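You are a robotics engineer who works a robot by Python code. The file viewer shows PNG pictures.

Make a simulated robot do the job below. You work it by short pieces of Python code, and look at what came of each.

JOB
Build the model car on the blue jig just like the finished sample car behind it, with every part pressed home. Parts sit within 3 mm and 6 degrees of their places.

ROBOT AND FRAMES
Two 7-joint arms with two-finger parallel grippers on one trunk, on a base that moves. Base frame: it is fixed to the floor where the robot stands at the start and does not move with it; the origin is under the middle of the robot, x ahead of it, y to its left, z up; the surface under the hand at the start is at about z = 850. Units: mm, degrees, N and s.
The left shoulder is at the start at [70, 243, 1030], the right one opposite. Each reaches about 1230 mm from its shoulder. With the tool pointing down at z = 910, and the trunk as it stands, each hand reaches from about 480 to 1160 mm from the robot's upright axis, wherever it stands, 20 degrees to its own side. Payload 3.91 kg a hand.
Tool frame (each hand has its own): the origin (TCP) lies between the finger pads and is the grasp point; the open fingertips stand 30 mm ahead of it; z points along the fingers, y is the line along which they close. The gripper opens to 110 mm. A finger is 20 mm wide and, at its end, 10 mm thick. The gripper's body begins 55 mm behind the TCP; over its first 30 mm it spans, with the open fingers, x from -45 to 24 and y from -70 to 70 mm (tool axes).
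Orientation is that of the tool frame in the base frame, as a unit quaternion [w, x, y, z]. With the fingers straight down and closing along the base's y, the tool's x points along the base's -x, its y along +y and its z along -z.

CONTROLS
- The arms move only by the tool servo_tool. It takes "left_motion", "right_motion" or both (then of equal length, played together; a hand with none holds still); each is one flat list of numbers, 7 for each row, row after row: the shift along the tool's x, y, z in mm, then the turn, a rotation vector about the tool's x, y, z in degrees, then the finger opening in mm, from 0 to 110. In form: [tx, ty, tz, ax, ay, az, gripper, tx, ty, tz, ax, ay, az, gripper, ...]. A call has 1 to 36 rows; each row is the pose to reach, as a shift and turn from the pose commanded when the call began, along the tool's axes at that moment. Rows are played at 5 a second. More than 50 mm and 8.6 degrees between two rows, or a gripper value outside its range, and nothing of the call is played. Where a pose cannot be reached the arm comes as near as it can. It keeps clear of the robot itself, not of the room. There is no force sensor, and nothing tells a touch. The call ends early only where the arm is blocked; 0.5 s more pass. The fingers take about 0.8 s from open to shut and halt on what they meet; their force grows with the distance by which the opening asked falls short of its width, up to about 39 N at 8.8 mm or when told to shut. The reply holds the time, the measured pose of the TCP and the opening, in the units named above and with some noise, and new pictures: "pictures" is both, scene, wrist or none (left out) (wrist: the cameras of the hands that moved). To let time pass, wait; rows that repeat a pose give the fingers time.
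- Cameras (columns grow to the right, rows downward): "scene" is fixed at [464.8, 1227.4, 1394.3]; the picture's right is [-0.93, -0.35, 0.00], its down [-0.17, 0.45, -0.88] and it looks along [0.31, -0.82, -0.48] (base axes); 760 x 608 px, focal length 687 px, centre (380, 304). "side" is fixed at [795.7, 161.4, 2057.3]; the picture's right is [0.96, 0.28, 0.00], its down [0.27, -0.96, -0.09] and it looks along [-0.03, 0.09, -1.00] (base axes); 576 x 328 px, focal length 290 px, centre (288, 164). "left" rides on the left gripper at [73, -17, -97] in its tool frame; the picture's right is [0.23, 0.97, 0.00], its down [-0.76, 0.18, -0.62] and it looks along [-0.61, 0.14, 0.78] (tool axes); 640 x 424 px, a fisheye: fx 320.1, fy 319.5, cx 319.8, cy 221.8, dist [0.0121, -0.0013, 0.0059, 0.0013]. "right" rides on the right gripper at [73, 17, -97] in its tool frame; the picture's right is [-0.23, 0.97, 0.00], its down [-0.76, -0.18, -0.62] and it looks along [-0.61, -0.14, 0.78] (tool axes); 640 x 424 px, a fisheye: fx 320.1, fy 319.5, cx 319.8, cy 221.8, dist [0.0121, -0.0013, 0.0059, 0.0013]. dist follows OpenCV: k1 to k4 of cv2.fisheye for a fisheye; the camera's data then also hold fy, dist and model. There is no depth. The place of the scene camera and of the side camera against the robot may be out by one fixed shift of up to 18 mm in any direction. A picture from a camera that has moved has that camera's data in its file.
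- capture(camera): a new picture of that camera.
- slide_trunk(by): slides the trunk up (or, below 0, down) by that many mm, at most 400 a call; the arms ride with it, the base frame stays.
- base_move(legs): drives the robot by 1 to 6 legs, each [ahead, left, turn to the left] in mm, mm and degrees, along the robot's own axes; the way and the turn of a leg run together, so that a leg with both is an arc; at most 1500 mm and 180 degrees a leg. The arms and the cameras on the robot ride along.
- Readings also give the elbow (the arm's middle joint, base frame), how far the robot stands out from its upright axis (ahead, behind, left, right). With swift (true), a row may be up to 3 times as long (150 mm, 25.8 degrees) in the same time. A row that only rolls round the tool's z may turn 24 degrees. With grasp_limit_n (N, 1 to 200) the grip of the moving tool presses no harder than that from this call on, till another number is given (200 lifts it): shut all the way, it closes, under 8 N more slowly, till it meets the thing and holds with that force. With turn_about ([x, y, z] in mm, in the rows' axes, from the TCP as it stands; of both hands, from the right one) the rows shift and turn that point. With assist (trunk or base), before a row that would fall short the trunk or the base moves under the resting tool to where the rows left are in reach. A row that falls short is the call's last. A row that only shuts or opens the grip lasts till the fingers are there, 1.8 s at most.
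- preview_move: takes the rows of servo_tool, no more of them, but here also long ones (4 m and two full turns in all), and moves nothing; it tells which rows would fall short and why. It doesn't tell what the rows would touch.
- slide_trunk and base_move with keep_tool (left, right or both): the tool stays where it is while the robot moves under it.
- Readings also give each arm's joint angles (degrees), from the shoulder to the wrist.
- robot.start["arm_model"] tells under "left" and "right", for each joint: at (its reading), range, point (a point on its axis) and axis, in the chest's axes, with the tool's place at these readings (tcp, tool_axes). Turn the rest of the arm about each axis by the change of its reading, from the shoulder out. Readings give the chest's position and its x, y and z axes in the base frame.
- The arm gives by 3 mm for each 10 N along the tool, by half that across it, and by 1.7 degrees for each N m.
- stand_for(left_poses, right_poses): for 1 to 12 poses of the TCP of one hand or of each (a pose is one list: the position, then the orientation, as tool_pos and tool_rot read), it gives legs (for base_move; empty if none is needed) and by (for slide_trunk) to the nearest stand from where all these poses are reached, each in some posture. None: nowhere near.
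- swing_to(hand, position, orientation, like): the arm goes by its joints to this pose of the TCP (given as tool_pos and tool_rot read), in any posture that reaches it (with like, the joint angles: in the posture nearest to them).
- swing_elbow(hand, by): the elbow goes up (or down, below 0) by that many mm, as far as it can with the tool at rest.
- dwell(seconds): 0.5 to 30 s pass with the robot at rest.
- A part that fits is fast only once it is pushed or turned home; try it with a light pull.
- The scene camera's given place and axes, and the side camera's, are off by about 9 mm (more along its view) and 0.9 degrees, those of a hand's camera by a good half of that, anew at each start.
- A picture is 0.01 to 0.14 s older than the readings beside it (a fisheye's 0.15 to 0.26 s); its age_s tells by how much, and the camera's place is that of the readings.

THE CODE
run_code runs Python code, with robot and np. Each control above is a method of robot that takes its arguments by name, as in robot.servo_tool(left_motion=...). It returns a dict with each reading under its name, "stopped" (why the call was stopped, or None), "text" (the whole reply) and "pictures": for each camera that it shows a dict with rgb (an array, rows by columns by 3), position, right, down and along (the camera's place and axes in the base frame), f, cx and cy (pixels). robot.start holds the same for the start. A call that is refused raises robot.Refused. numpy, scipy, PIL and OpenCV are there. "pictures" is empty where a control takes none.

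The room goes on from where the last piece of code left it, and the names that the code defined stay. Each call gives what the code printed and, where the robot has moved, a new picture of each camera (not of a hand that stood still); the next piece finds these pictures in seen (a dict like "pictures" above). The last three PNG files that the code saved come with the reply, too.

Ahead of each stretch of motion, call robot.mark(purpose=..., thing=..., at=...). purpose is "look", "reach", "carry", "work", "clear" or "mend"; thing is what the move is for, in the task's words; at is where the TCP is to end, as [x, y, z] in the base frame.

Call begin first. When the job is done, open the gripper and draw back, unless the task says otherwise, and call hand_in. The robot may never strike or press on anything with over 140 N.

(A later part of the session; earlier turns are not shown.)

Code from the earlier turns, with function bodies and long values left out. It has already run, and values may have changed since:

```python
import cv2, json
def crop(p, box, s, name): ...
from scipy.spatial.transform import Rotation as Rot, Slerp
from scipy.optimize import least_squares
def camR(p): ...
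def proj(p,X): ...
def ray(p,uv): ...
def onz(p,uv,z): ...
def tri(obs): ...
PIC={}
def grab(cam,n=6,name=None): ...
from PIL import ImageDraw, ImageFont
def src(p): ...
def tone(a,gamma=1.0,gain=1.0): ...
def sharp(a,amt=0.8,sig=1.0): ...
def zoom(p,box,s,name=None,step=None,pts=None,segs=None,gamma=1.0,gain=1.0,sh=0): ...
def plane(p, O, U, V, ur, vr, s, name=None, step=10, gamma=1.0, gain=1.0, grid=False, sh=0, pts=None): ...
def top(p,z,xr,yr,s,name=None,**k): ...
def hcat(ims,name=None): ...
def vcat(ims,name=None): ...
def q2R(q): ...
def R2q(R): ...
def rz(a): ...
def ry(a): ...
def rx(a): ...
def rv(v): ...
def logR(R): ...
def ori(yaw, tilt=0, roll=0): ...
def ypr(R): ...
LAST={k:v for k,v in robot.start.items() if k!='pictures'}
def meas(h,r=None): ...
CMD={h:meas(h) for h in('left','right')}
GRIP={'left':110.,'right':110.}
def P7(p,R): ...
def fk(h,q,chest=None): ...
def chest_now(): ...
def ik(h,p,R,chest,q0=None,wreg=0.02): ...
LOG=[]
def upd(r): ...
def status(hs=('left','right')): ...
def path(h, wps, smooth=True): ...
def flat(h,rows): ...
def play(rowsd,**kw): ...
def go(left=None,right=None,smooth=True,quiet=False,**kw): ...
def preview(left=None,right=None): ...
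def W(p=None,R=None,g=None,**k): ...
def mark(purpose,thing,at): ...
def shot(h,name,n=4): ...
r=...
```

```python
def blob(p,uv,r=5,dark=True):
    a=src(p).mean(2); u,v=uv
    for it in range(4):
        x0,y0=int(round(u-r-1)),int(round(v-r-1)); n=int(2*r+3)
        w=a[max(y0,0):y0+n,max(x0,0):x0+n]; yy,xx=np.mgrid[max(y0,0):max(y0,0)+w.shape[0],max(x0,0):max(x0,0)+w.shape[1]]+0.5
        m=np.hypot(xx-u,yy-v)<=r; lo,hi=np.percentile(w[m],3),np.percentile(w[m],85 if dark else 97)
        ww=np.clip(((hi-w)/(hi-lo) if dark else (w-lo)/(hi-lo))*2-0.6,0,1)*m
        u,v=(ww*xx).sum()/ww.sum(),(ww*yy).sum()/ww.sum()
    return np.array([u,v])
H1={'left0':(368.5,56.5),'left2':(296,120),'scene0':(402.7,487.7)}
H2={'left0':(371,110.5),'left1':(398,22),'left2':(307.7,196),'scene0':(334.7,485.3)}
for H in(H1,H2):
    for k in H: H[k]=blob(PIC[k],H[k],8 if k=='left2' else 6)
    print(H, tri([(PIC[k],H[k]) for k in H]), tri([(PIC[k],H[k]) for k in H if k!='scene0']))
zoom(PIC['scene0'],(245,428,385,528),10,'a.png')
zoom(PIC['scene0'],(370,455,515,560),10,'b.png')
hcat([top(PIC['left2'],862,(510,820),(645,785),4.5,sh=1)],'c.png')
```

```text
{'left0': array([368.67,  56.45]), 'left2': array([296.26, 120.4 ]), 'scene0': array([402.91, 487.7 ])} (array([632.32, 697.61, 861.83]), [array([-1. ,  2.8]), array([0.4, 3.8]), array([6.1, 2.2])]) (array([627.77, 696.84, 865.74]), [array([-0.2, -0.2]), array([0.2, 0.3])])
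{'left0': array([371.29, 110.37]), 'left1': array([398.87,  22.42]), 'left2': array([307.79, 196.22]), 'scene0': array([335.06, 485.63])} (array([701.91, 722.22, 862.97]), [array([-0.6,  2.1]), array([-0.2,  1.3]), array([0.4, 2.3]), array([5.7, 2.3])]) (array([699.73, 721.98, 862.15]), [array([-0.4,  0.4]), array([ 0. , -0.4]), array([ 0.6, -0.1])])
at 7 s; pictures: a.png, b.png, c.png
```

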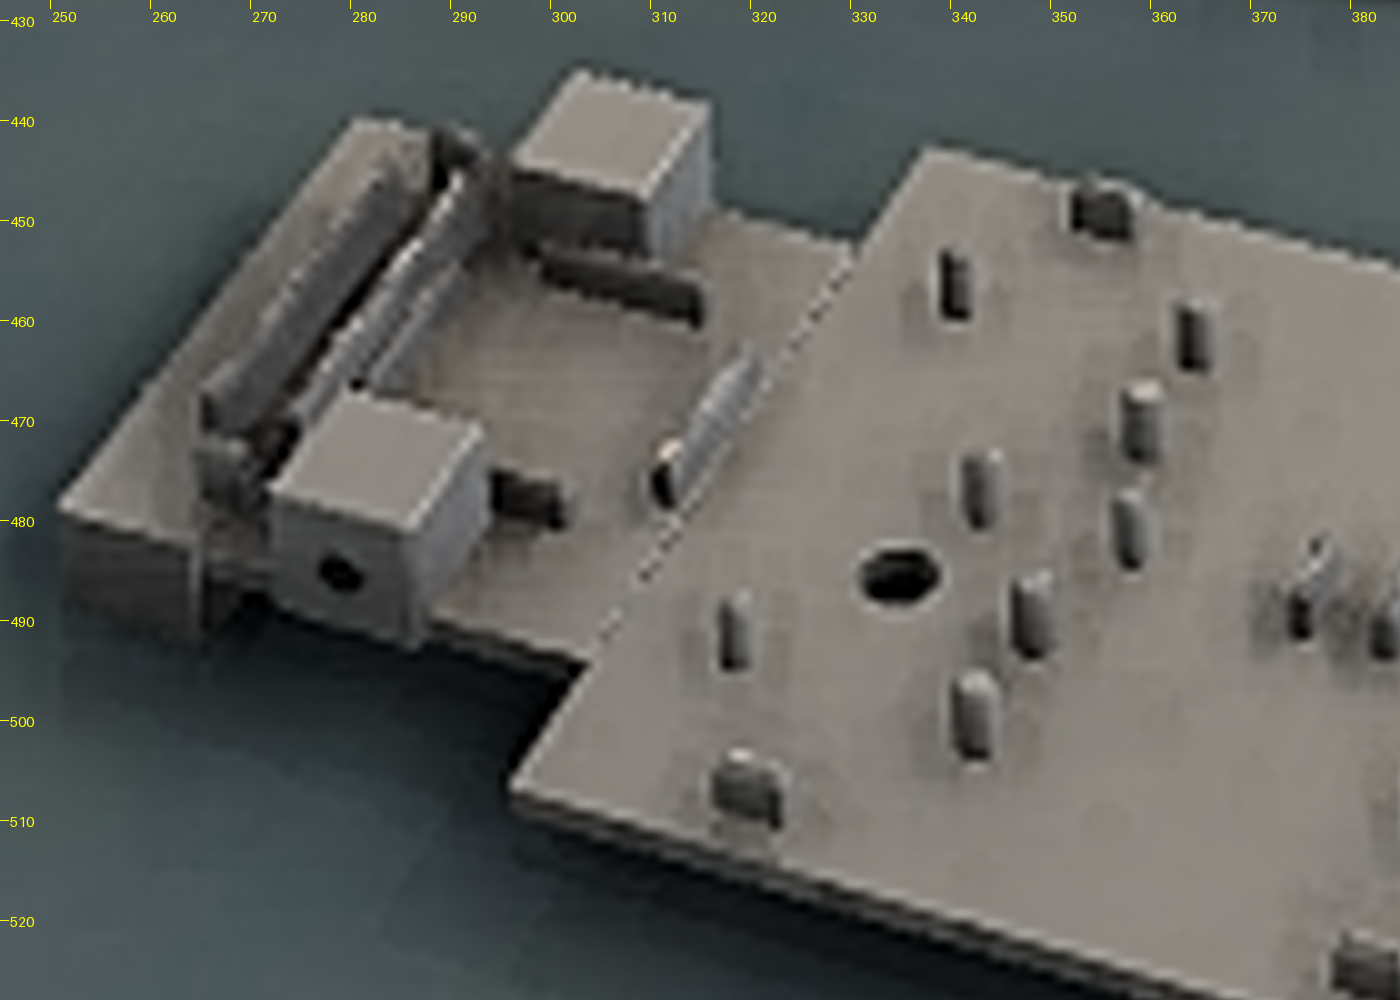

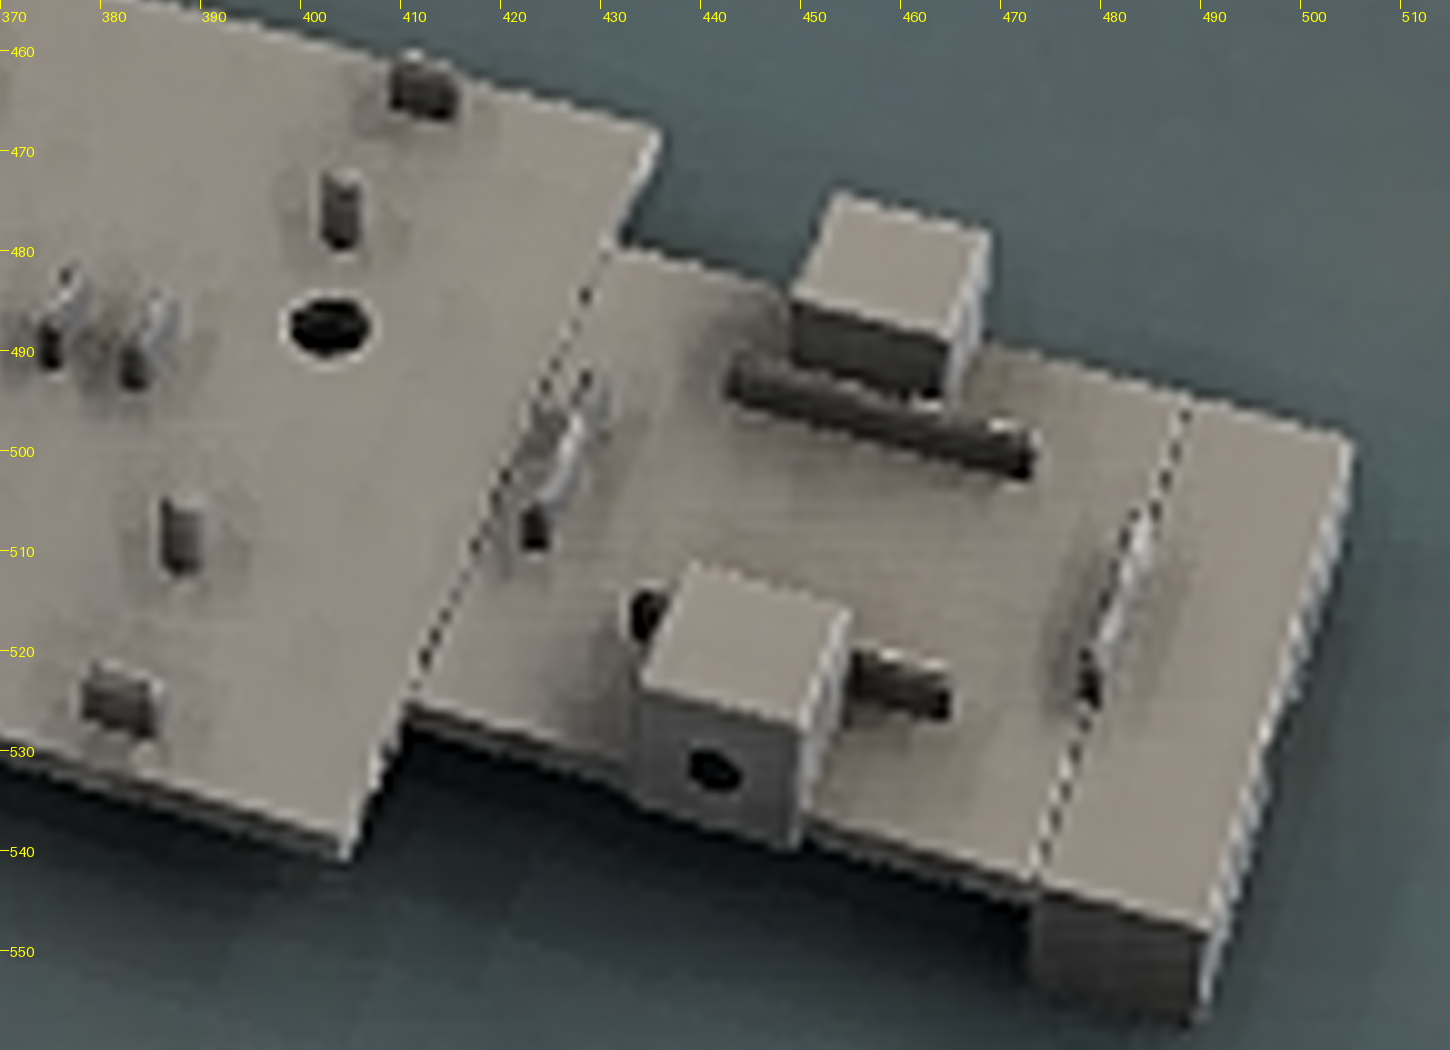

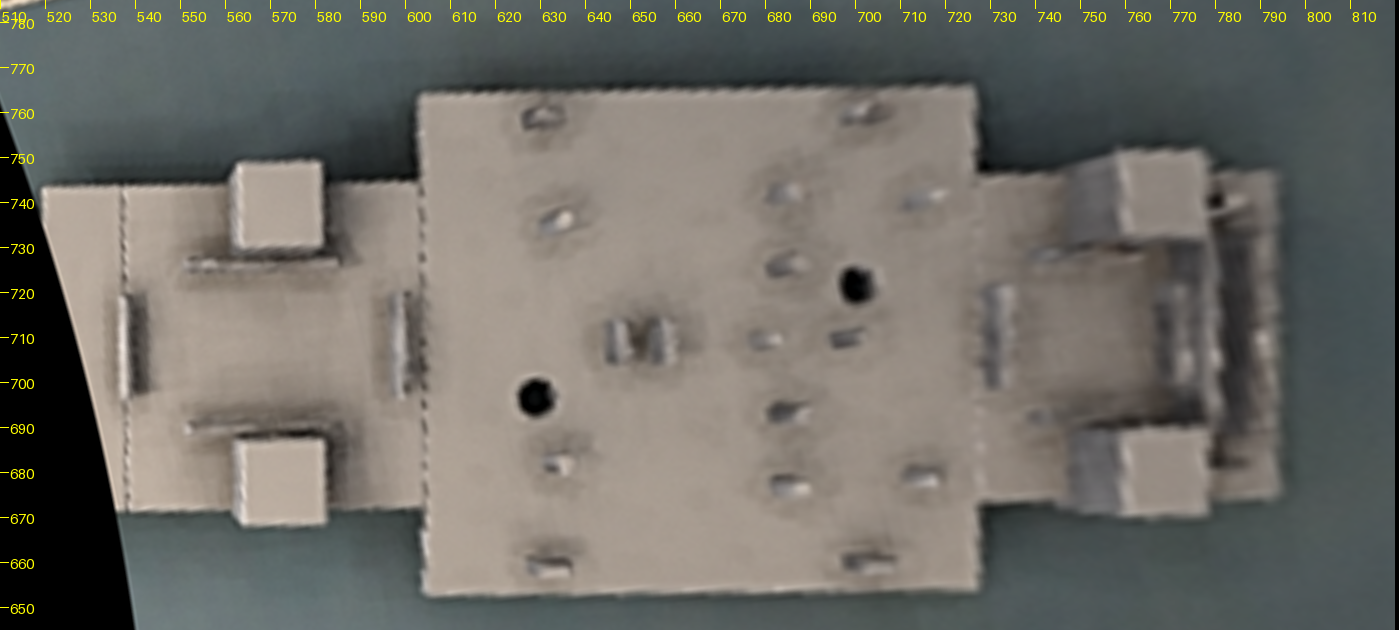

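```python
HE0={}
for h,sg in(('left',-1),('right',1)):
    Rs=[camR(PIC[h+str(i)]['raw']|{'x':0})@PIC[h+str(i)]['tR'] for i in range(3)]
    HE0[h]=(np.array([74.,sg*17.2,-97]),Rot.from_matrix(Rs).mean().as_matrix()); print(np.array2string(HE0[h][1],precision=4))
HE={h:HE0[h] for h in HE0}
def toolview(p,he=None):
    t,R=he or HE[p['cam']]; q=dict(p); q['position']=t; q['right'],q['down'],q['along']=R; return q
def fingersegs(w):
    s=[]
    for sg in(-1,1):
        y=sg*w/2; s+=[([-10,y,30],[10,y,30]),([10,y,30],[10,y,-50]),([-10,y,30],[-10,y,-50]),([10,y,30],[10,y+sg*10,30]),([10,y+sg*10,30],[10,y+sg*10,0])]
    return s
for h,nm in(('left','a.png'),('right','b.png')):
    q=toolview(PIC[h+'1']); sg=fingersegs(109.8)
    hcat([zoom(q,(85,125,225,315),5,segs=sg,gamma=.7,sh=1),zoom(q,(405,125,545,315),5,segs=sg,gamma=.7,sh=1)],nm)
```

```text
[[ 0.2278  0.9737 -0.0006]
 [-0.7617  0.1778 -0.6231]
 [-0.6066  0.1424  0.7822]]
[[-0.2265  0.974   0.0007]
 [-0.7618 -0.1767 -0.6233]
 [-0.607  -0.1417  0.782 ]]
at 7 s; pictures: a.png, b.png
```

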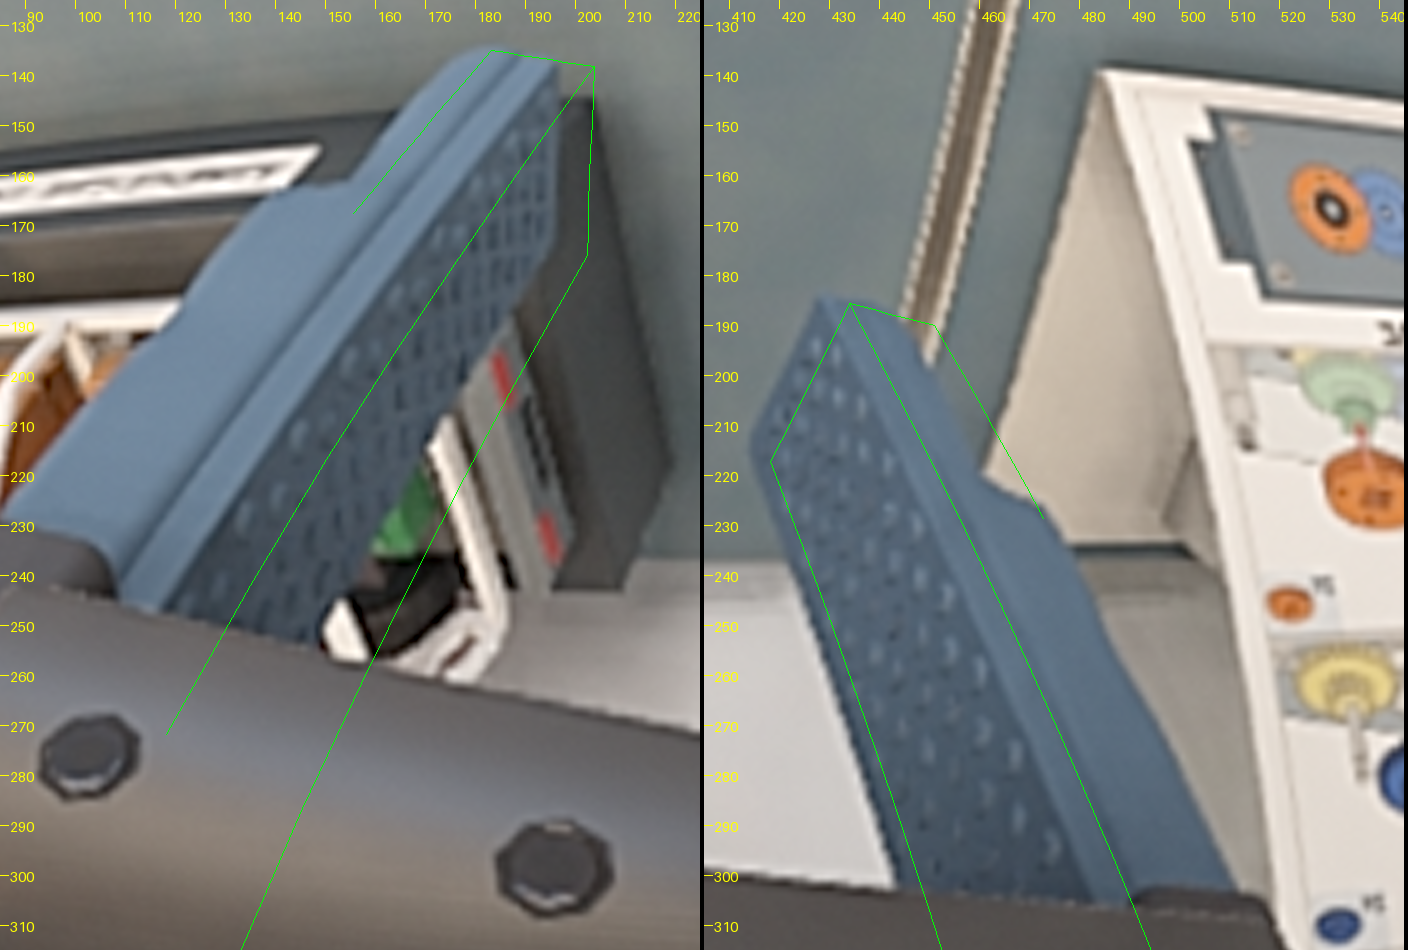

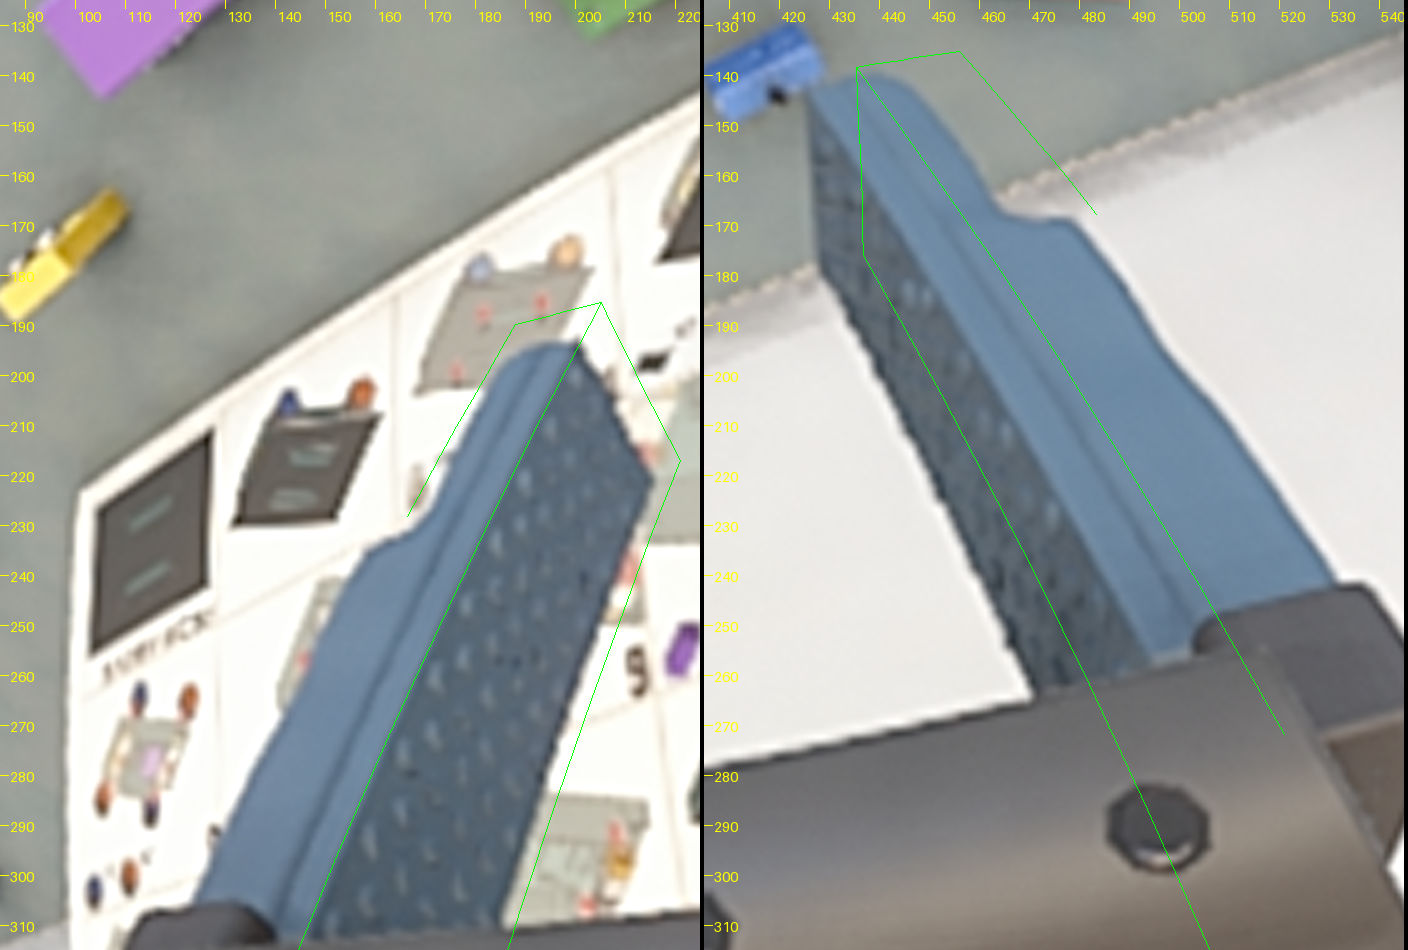

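```python
from scipy.ndimage import map_coordinates, gaussian_filter1d
def box(x0,x1,y0,y1,z0,z1): return prism([(x0,y0),(x1,y0),(x1,y1),(x0,y1)],z0,z1)
def prism(poly,z0,z1,ax=2):
    a=np.array(poly,float); n=len(a); v=np.r_[np.c_[a,np.full(n,z0)],np.c_[a,np.full(n,z1)]]
    return v if ax==2 else v[:,[0,2,1]] if ax==1 else v[:,[2,0,1]]
def circ(c,r,ax=2,n=16):
    a=np.linspace(0,2*np.pi,n+1); v=np.c_[r*np.cos(a),r*np.sin(a),0*a]
    return ('L',(v if ax==2 else v[:,[0,2,1]] if ax==1 else v[:,[2,0,1]])+np.array(c,float))
def line(*pts): return ('L',np.array(pts,float))
def occ(v): return ('O',v)
def xf(items,R,t):
    return [(it[0],it[1]@R.T+t) if isinstance(it,tuple) else it@R.T+t for it in items]
def verts(it): return it[1] if isinstance(it,tuple) else it
_topo={}
def topo(n):
    if n not in _topo:
        F=[list(range(n)),list(range(n,2*n))]+[[i,(i+1)%n,(i+1)%n+n,i+n] for i in range(n)]
        E=[]
        for i in range(n): E+=[(i,(i+1)%n,0,2+i),(i+n,(i+1)%n+n,1,2+i),(i,i+n,2+i,2+(i-1)%n)]
        _topo[n]=(F,E)
    return _topo[n]
def planes(v):
    F,E=topo(len(v)//2); c=v.mean(0); N=[];Dd=[]
    for f in F:
        w=v[f]; m=w.mean(0); n=np.cross(w-m,np.roll(w,-1,0)-m).sum(0); n/=np.linalg.norm(n)+1e-12
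        if n@(m-c)<0:n=-n
        N.append(n);Dd.append(n@m)
    return np.array(N),np.array(Dd)
def hidden(C,X,pl,grow):
    N,Dd=pl; d=X-C; den=d@N.T; num=(Dd+grow-N@C)[None,:]
    with np.errstate(divide='ignore',invalid='ignore'): t=num/den
    t0=np.where(den<0,t,-np.inf).max(1); t1=np.where(den>0,t,np.inf).min(1)
    return (t0<t1)&(t0<1)&(t1>0)
BODY={'left':[(0,245),(50,245),(75,222),(112,228),(116,243),(250,272),(400,296),(490,300),(530,300),(640,330),(640,424),(0,424)],
      'right':[(640,250),(560,250),(540,236),(498,242),(495,253),(390,278),(240,302),(140,306),(105,302),(0,330),(0,424),(640,424)]}
def gripsolids(w):
    s=[]
    for sg in(-1,1):
        s+=[box(-10,10,sg*w/2,sg*(w/2+10),2,30),box(-10.5,10.5,sg*w/2,sg*(w/2+17),-60,3)]
    return s
def pmask(p):
    H,Wd=p['rgb'].shape[:2]; m=np.ones((H,Wd),np.uint8); m[:3]=0;m[-3:]=0;m[:,:3]=0;m[:,-3:]=0
    if p['cam'] in BODY:
        cv2.fillPoly(m,[np.array(BODY[p['cam']],np.int32)],0); yy,xx=np.mgrid[:H,:Wd]; m[np.hypot(xx-320,yy-222)>358]=0
    for poly in p.get('mask',[]): cv2.fillPoly(m,[np.array(poly,np.int32)],0)
    return m
def samples(p,items,occl=(),sp=2.5,minw=2.5,all_=False):
    C=p['position']; pls={i:planes(verts(it)) for i,it in enumerate(items) if not(isinstance(it,tuple) and it[0]=='L')}
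    off=np.cumsum([0]+[len(verts(it)) for it in items]); V=np.vstack([verts(it) for it in items]); UV=proj(p,V); I=[];J=[];T=[];K=[]
    for k,it in enumerate(items):
        v=verts(it); o=off[k]
        if isinstance(it,tuple):
            if it[0]=='O' and not all_: continue
        if isinstance(it,tuple) and it[0]=='L': es=[(i,i+1,0) for i in range(len(v)-1)]
        else:
            F,E=topo(len(v)//2); N,Dd=pls[k]; fr=N@C>Dd; es=[]
            for i,j,f1,f2 in E:
                if not(fr[f1] or fr[f2]): continue
                ok=True; a,b=UV[o+i],UV[o+j]; L=np.linalg.norm(b-a)+1e-9; nn=np.array([a[1]-b[1],b[0]-a[0]])/L
                for f in(f1,f2):
                    if fr[f]:
                        wd=np.abs((UV[o+np.array(F[f])]-a)@nn).max()
                        if .5<wd<minw: ok=False
                if ok or all_: es.append((i,j,0 if all_ else 1.8))
        for i,j,mg in es:
            L=np.linalg.norm(UV[o+i]-UV[o+j])
            if mg and L<2*mg+.5: continue
            n=max(1,int((L-2*mg)/sp)); t=(mg+(np.arange(n)+.5)/n*(L-2*mg))/max(L,1e-6)
            I+=[o+i]*n;J+=[o+j]*n;T+=list(t);K+=[k]*n
    I,J,T,K=map(np.array,(I,J,T,K))
    if len(I)==0: return I,J,T,K,np.zeros((0,2)),np.zeros((0,2))
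    X=V[I]+(V[J]-V[I])*T[:,None]; uv=proj(p,X); m=pmask(p); H,Wd=m.shape
    ok=(uv[:,0]>0)&(uv[:,0]<Wd)&(uv[:,1]>0)&(uv[:,1]<H)&((X-C)@p['along']>10)
    ok&=m[np.clip(uv[:,1],0,H-1).astype(int),np.clip(uv[:,0],0,Wd-1).astype(int)]>0
    for k,pl in pls.items(): ok&=~(hidden(C,X,pl,-.05)&(K!=k))
    for v in occl: ok&=~hidden(C,X,planes(v),1.2)
    d=proj(p,X+(V[J]-V[I])*1e-3)-uv; d/=np.linalg.norm(d,axis=1)[:,None]+1e-12
    return I[ok],J[ok],T[ok],K[ok],uv[ok],d[ok]
def search(p,uv,d,rng=3,thr=5):
    if len(uv)==0: return uv,uv,np.zeros(0,bool)
    a=src(p); n=np.c_[-d[:,1],d[:,0]]; s=np.arange(-rng-1,rng+1.01,.25); prof=0
    for tt in(-1,0,1):
        q=uv[:,None,:]+n[:,None,:]*s[None,:,None]+d[:,None,:]*tt-.5
        prof=prof+cv2.remap(a,q[...,0].astype(np.float32),q[...,1].astype(np.float32),cv2.INTER_CUBIC)/3
    g=np.linalg.norm(gaussian_filter1d(prof,2,axis=1,order=1,mode='nearest'),axis=2)*4/1.732
    pk=np.zeros_like(g,bool); pk[:,1:-1]=(g[:,1:-1]>=g[:,:-2])&(g[:,1:-1]>g[:,2:]); pk&=(np.abs(s)<=rng)[None]
    sc=np.where(pk,g*np.exp(-.5*(s/rng)**2*1.5),0); k=np.clip(sc.argmax(1),1,len(s)-2); r=np.arange(len(k))
    g0,g1,g2=g[r,k-1],g[r,k],g[r,k+1]; o=s[k]+.25*np.clip(.5*(g0-g2)/np.minimum(g0-2*g1+g2,-1e-9),-.5,.5)
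    return uv+n*o[:,None],n,(sc.max(1)>0)&(g1>thr)
def fingocc(p):
    if p['cam'] not in HE or 'w' not in p: return []
    t,R=HE[p['cam']]; Rt=camR(p).T@R; return xf(gripsolids(p['w']),Rt,p['position']-Rt@t)
def overlay(p,items,box_,s,name=None,occl=None,meas_=False,col='lime',**k):
    if box_ is None:
        uv=proj(p,np.vstack([verts(i) for i in items])); box_=np.r_[np.maximum(uv.min(0)-12,0),np.minimum(uv.max(0)+12,p['rgb'].shape[1::-1])].astype(int)
    if s>50: s=s/max(box_[2]-box_[0],box_[3]-box_[1])
    im=zoom(p,box_,s,**k); d=ImageDraw.Draw(im)
    I,J,T,K,uv,dd=samples(p,items,fingocc(p) if occl is None else occl,sp=4/s,all_=True)
    for u,v in uv: X=(u-box_[0])*s;Y=(v-box_[1])*s; d.rectangle([X-.5,Y-.5,X+.5,Y+.5],fill=col)
    if name: im.save(name)
    return im
def solve(P,free,terms,rngs=(3,2,1.5),extra=None,sig=.35,thr=5,verbose=True,minw=2.5):
    # P: dict name->array ; free: dict name->prior sigma ; terms: list of (label, camfun(P), modelfun(P), use finger mask)
    for k in free: P[k]=np.atleast_1d(np.array(P[k],float))
    names=list(free); sz=[len(P[k]) for k in names]; sg=np.concatenate([np.broadcast_to(free[k][0] if isinstance(free[k],tuple) else free[k],(n,)) for k,n in zip(names,sz)]).astype(float)
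    x=np.concatenate([P[k] for k in names]); x0=np.concatenate([np.broadcast_to(free[k][1],(n,)) if isinstance(free[k],tuple) else P[k] for k,n in zip(names,sz)]).astype(float)
    def setp(x):
        i=0
        for k,n in zip(names,sz): P[k]=x[i:i+n].copy(); i+=n
    for rng in rngs:
        setp(x); ms=[]
        for lab,cf,mf,fm in terms:
            p=cf(P); I,J,T,K,uv,d=samples(p,mf(P),(fingocc(p) if fm is True else fm or []),minw=minw); m,n,ok=search(p,uv,d,rng,thr); ms.append((I[ok].astype(int),J[ok].astype(int),T[ok],m[ok],n[ok]))
        def parts(x):
            setp(x); out=[]; cc={};mc={}
            for (lab,cf,mf,fm),(I,J,T,m,n) in zip(terms,ms):
                if len(I)==0: out.append(np.zeros(0)); continue
                if mf not in mc: mc[mf]=np.vstack([verts(i) for i in mf(P)])
                if cf not in cc: cc[cf]=cf(P)
                V=mc[mf]; out.append(((proj(cc[cf],V[I]+(V[J]-V[I])*T[:,None])-m)*n).sum(1))
            return out
        def f(x):
            r=np.concatenate(parts(x)); c=max(.4,rng/4); r=np.sign(r)*c*np.sqrt(np.log1p((r/c)**2))
            return np.r_[r/sig/2.,(x-x0)/sg,extra(P) if extra else []]
        s=least_squares(f,x,x_scale=np.minimum(sg,1),max_nfev=12,diff_step=None); x=s.x
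    pr=parts(x); sd=np.sqrt(np.diag(np.linalg.pinv(s.jac.T@s.jac)))
    if verbose:
        print(' '.join('%s:%d/%.2f'%(t[0],len(r),np.median(abs(r))*1.48 if len(r) else 0) for t,r in zip(terms,pr))); i=0
        for k,n in zip(names,sz): print('  ',k,P[k],'+-',sd[i:i+n]); i+=n
    return P
PIC['scene0']['mask']=[[(360,0),(760,0),(760,360),(560,200),(440,210),(400,252),(360,252)]]
Rj=rz(-76.7)
hcat([plane(PIC[v],[700,272,z],Rj[:,0],Rj[:,1],(-100,100),(-60,60),3.6,sh=1,grid=True) for v,z in(('right2',856),('right2',890))],'a.png')
hcat([plane(PIC[v],[700,272,z],Rj[:,0],Rj[:,1],(-100,100),(-60,60),3.6,sh=1,grid=True) for v,z in(('left0',856),('left0',890))],'b.png')
zoom(PIC['scene0'],(410,262,490,345),10,'c.png')
```

```text
at 7 s; pictures: a.png, b.png, c.png
```

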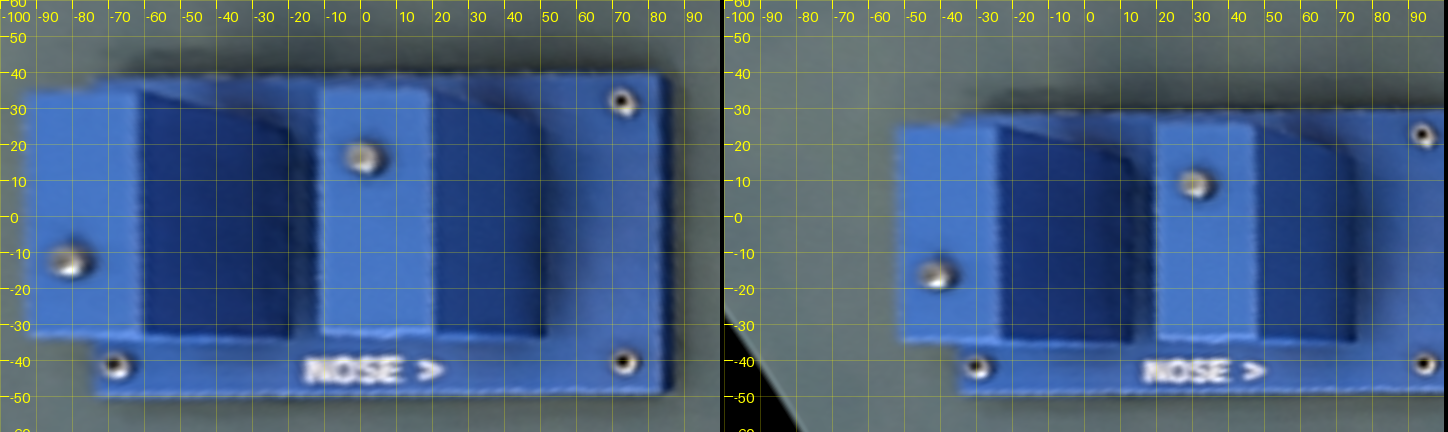

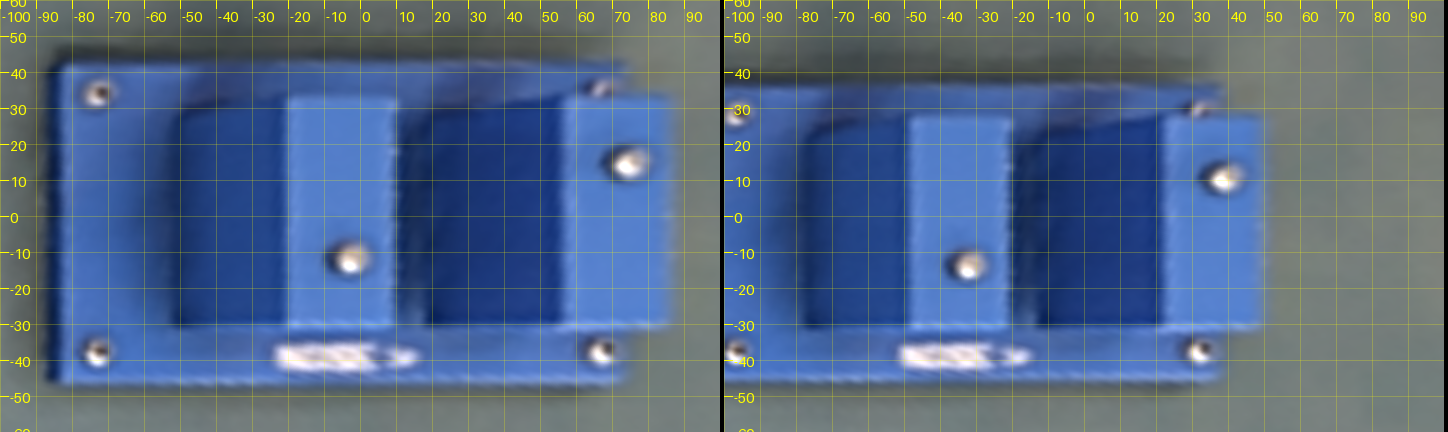

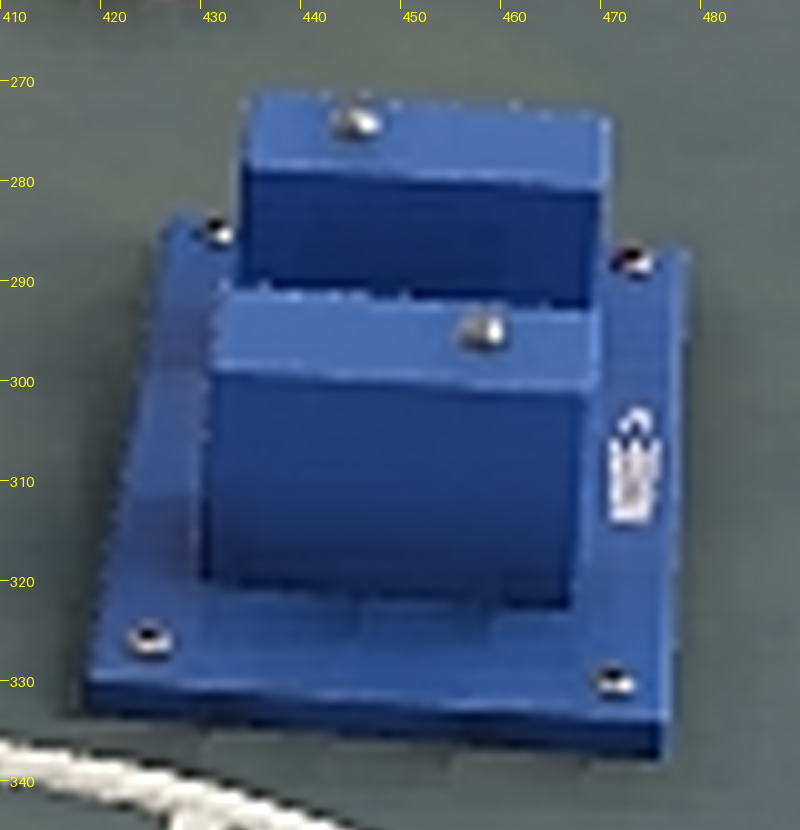

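```python
for k in('scene0','scene1','side0'):
    p=PIC[k]; p['raw']={a:np.array(p[a]) for a in['position','right','down','along']}
for k,p in PIC.items(): p['rawR']=camR(p['raw'])
def camR(p):
    if 'Rc' in p: return p['Rc']
    M=np.array([p['right'],p['down'],p['along']],float); u,s,vt=np.linalg.svd(M); return u@vt
def withpose(p,t,R):
    q=dict(p); q['position']=t; q['Rc']=R; q['right'],q['down'],q['along']=R; return q
def toolview(p,he=None):
    t,R=he or HE[p['cam']]; return withpose(p,t,R)
G={'D_left':np.zeros(6),'D_right':np.zeros(6),'D_scene':np.zeros(6),'D_side':np.zeros(6),'N_left':np.zeros(3),'N_right':np.zeros(3),'tz':np.array([850.])}
def camof(name):
    def cf(P):
        p=PIC[name]; Dh=P['D_'+p['cam']]; R=p['rawR']; t=p['raw']['position']+R.T@Dh[:3]; R=rv(Dh[3:])@R
        if 'v_'+name in P:
            v=P['v_'+name]; dR=rv(v[3:]); c=p['tp']; t=c+dR@(t-c)+v[:3]; R=R@dR.T
        return withpose(p,t,R)
    return cf
def heof(P,h):
    t,R=HE0[h]; Dh=P['D_'+h]; return t+P['N_'+h]+R.T@Dh[:3], rv(Dh[3:])@R
def fcam(name): return lambda P: toolview(PIC[name],heof(P,PIC[name]['cam']))
G['fing']=np.array([10.,30.,0.,0.])
def fmodel(w):
    def mf(P):
        a,z,dw,xo=P['fing']; s=[]
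        for sg in(-1,1):
            y=sg*(w/2+dw); s+=[line([-a+2+xo,y,z],[a-2+xo,y,z]),line([a+xo,y,z-3],[a+xo,y,-35]),line([-a+xo,y,z-3],[-a+xo,y,-30]),line([a+xo,y+sg*1,z],[a+xo,y+sg*5,z])]
        return s
    return mf
G['ch']=np.array([665.,709.7,.9]); G['chs']=np.array([62,56,36,12.,137.5,91,9.3,39.5,20.8,14.,36,12,4.2,3.5,118])
def chassis_local(P):
    a,b,c,H,L,ax,bw,bo,bi,bh,hx,hy,hr,t,e=P['chs']
    s=[box(-a,a,-b,b,-t,0),box(a,e,-c,c,-t,0),box(-e,-a,-c,c,-t,0),box(e,L,-c,c,-H,0),box(-L,-e,-c,c,-H,0)]
    for sx in(-1,1):
        for sy in(-1,1): s.append(box(sx*ax-bw,sx*ax+bw,sy*bi,sy*bo,-t,bh))
    return s+[circ([hx,hy,0],hr),circ([-hx,-hy,0],hr)]
def m_ch(P): return xf(chassis_local(P),rz(P['ch'][2]),np.r_[P['ch'][:2],P['tz']+P['chs'][3]])
G['jig']=np.array([701.,272,-76.7]); G['jigs']=np.array([78,44,7,22,50,30,43,70,36.])
def jig_local(P):
    a,b,t,x0,x1,y,H,sx,sy=P['jigs']
    return [box(-a,a,-b,b,0,t),box(x0,x1,-y,y,t,H),box(-x1,-x0,-y,y,t,H)]
def m_jig(P): return xf(jig_local(P),rz(P['jig'][2]),np.r_[P['jig'][:2],P['tz']])
# point based start
def chp(P,x,y,z=0): return rz(P['ch'][2])@np.array([x,y,z])+np.r_[P['ch'][:2],P['tz']+P['chs'][3]]
def jgp(P,x,y,z): return rz(P['jig'][2])@np.array([x,y,z])+np.r_[P['jig'][:2],P['tz']]
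def ptres(P):
    r=[]; a,b=P['chs'][:2]; hx,hy=P['chs'][10:12]; t=P['jigs'][2]+1; H=P['jigs'][6]+2; sx,sy=P['jigs'][7:9]
    obs=[(k,chp(P,-hx,-hy),H1[k]) for k in H1]+[(k,chp(P,hx,hy),H2[k]) for k in H2]
    obs+=[('scene0',chp(P,a,b),(296,506.5)),('scene0',chp(P,a,-b),(337.5,442.5)),('scene0',chp(P,-a,-b),(436,467.8)),('scene0',chp(P,-a,b),(404.3,538)),
      ('left2',chp(P,a,b),(346.3,226)),('left2',chp(P,a,-b),(234.3,206)),('left2',chp(P,-a,-b),(247.7,81.5)),('left2',chp(P,-a,b),(384.7,110))]
    obs+=[('scene0',jgp(P,-sx,sy,t),(425,325.6)),('scene0',jgp(P,-sx,-sy,t),(471.3,330)),('scene0',jgp(P,sx,-sy,t),(473,288)),('scene0',jgp(P,-hx,-hy,H),(458,295)),('scene0',jgp(P,hx,hy,H),(445.5,274)),
      ('left0',jgp(P,-sx,sy,t),(116.6,79.8)),('left0',jgp(P,-sx,-sy,t),(107.4,33)),('left0',jgp(P,sx,-sy,t),(41.8,54.3)),('left0',jgp(P,-hx,-hy,H),(75.6,60)),('left0',jgp(P,hx,hy,H),(46.8,85)),
      ('right2',jgp(P,sx,sy,t),(494.3,111)),('right2',jgp(P,sx,-sy,t),(511.5,42)),('right2',jgp(P,-sx,-sy,t),(608,77)),('right2',jgp(P,hx,hy,H),(551.5,110)),('right2',jgp(P,-hx,-hy,H),(606.5,102.3))]
    for k,X,uv in obs: r.append(proj(camof(k)(P),X)[0]-uv)
    for k,pts in(('left1',[((10,-54.9,30),(196.5,137)),((-10,-54.9,30),(196,174)),((10,54.9,30),(428.5,184)),((-10,54.9,30),(413.5,214))]),('right1',[((10,-54.9,30),(200.5,193)),((-10,-54.9,30),(216,221)),((10,54.9,30),(425.5,142)),((-10,54.9,30),(428,179))])):
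        for X,uv in pts: r.append(proj(fcam(k)(P),X)[0]-uv)
    return np.concatenate(r)/.5
def psolve(P,free,fun):
    names=list(free); 
    for k in names: P[k]=np.atleast_1d(np.array(P[k],float))
    sz=[len(P[k]) for k in names]; sg=np.concatenate([np.broadcast_to(free[k],(n,)) for k,n in zip(names,sz)]).astype(float); x0=np.concatenate([P[k] for k in names])
    def f(x):
        i=0
        for k,n in zip(names,sz): P[k]=x[i:i+n].copy(); i+=n
        return np.r_[fun(P),(x-x0)/sg]
    s=least_squares(f,x0); f(s.x); print('rms',np.sqrt(np.mean(fun(P)**2)))
    for k in names: print('  ',k,P[k])
hs=[3,3,3,.4,.4,.4]
psolve(G,{'D_left':hs,'D_right':hs,'D_scene':[10,10,15,.7,.7,.7],'N_left':.5,'N_right':.5,'tz':5,'ch':10,'chs':1,'jig':10,'jigs':2},ptres)
def applycal(p):
    n=[k for k in PIC if PIC[k] is p][0]; p.setdefault('rawR',camR(p['raw'])); q=camof(n)(G)
    for k in('position','Rc','right','down','along'): p[k]=q[k]
def recal():
    for h in HE: HE[h]=heof(G,h)
    for p in PIC.values(): applycal(p)
recal()
hcat([overlay(PIC['left2'],m_ch(G),None,800),overlay(PIC['left0'],m_ch(G),None,800)],'a.png')
hcat([overlay(PIC[k],m_jig(G),None,480) for k in('left0','right2','scene0')],'b.png')
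overlay(PIC['scene0'],m_ch(G),None,1400,'c.png')
```

```text
rms 0.7526132894220318
   D_left [ 4.81  1.34  0.67 -0.15  0.64 -0.06]
   D_right [ 4.   -2.2  -2.41  0.15  0.22 -0.76]
   D_scene [  8.27  -5.09 -18.69   0.28   0.02   0.3 ]
   N_left [-0.09  0.18  0.03]
   N_right [ 0.18  0.16 -0.08]
   tz [851.01]
   ch [664.73 710.96   0.33]
   chs [ 61.38  55.65  36.    11.63 137.5   91.     9.3   39.5   20.8   14.    35.59  11.92   4.2    3.5  118.  ]
   jig [694.82 273.54 -77.07]
   jigs [78.   44.    6.09 22.   50.   30.   45.53 70.89 35.93]
at 7 s; pictures: a.png, b.png, c.png
```

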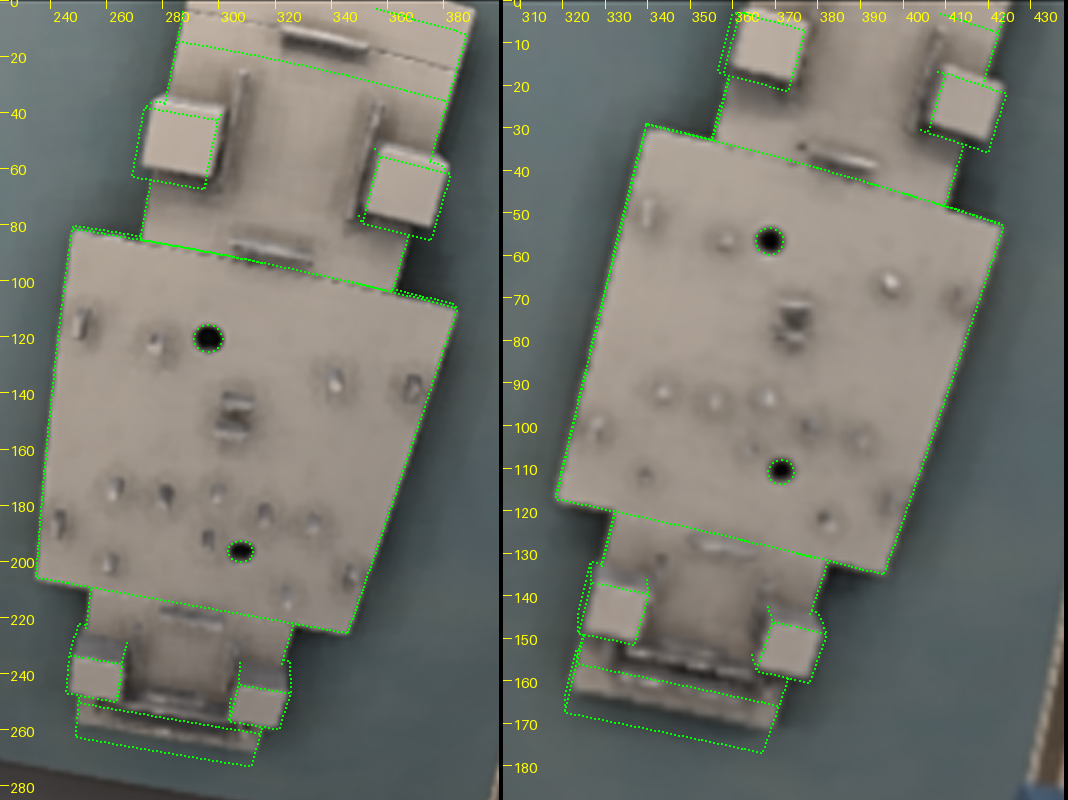

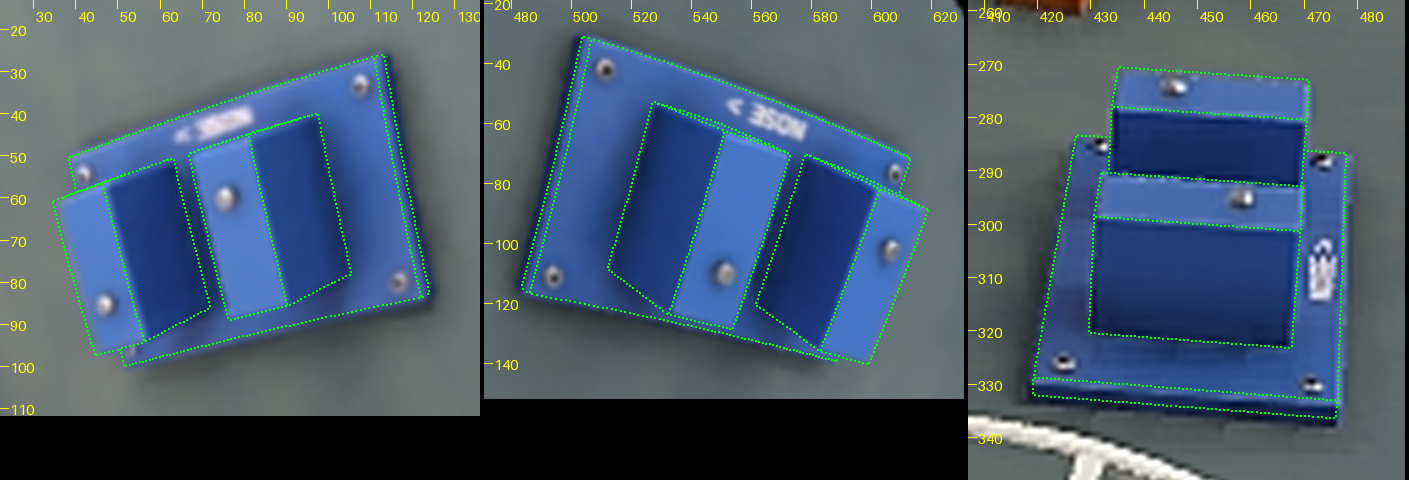

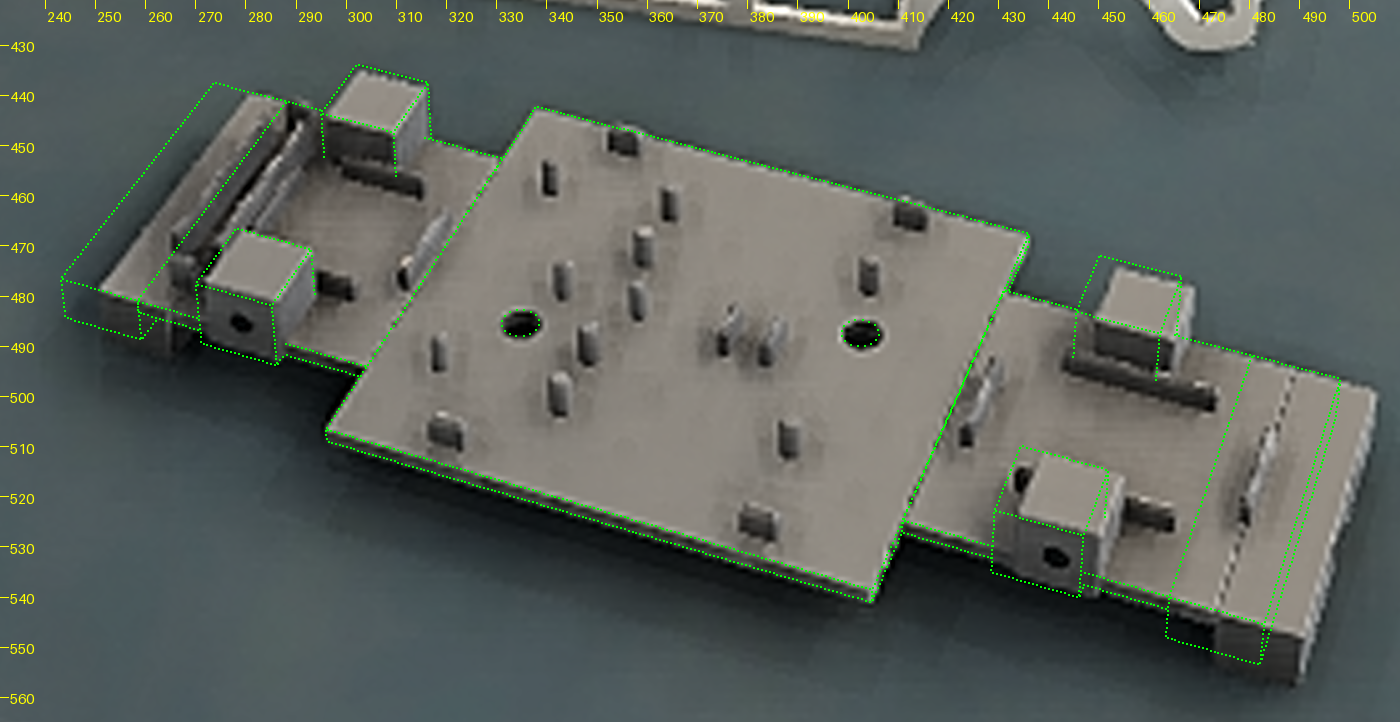

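```python
mark('reach','chassis',[651,711,950])
go(left=[W([651,711,950],ori(90),24)])
p=shot('left','left3',6); t,R=meas('left'); print(R.T@(p['raw']['position']-t)); print(LAST['left_elbow'])
zoom(p,(0,0,640,300),2.4,'a.png',sh=1)
zoom(p,(220,30,420,230),6,'b.png',sh=1)
```

```text
left [650.1 710.7 952.3] [90.16 -0.08  0.08] w 23.7 | err [-0.9 -0.3  2.3] [-0.08  0.08  0.16] | q [ 116.   97. -100.  110.   92. -106.  104.]
[ 72.98 -16.26 -97.22]
[167.4, 784.5, 1009.3]
at 10 s; pictures: scene, left, side, a.png, b.png
```

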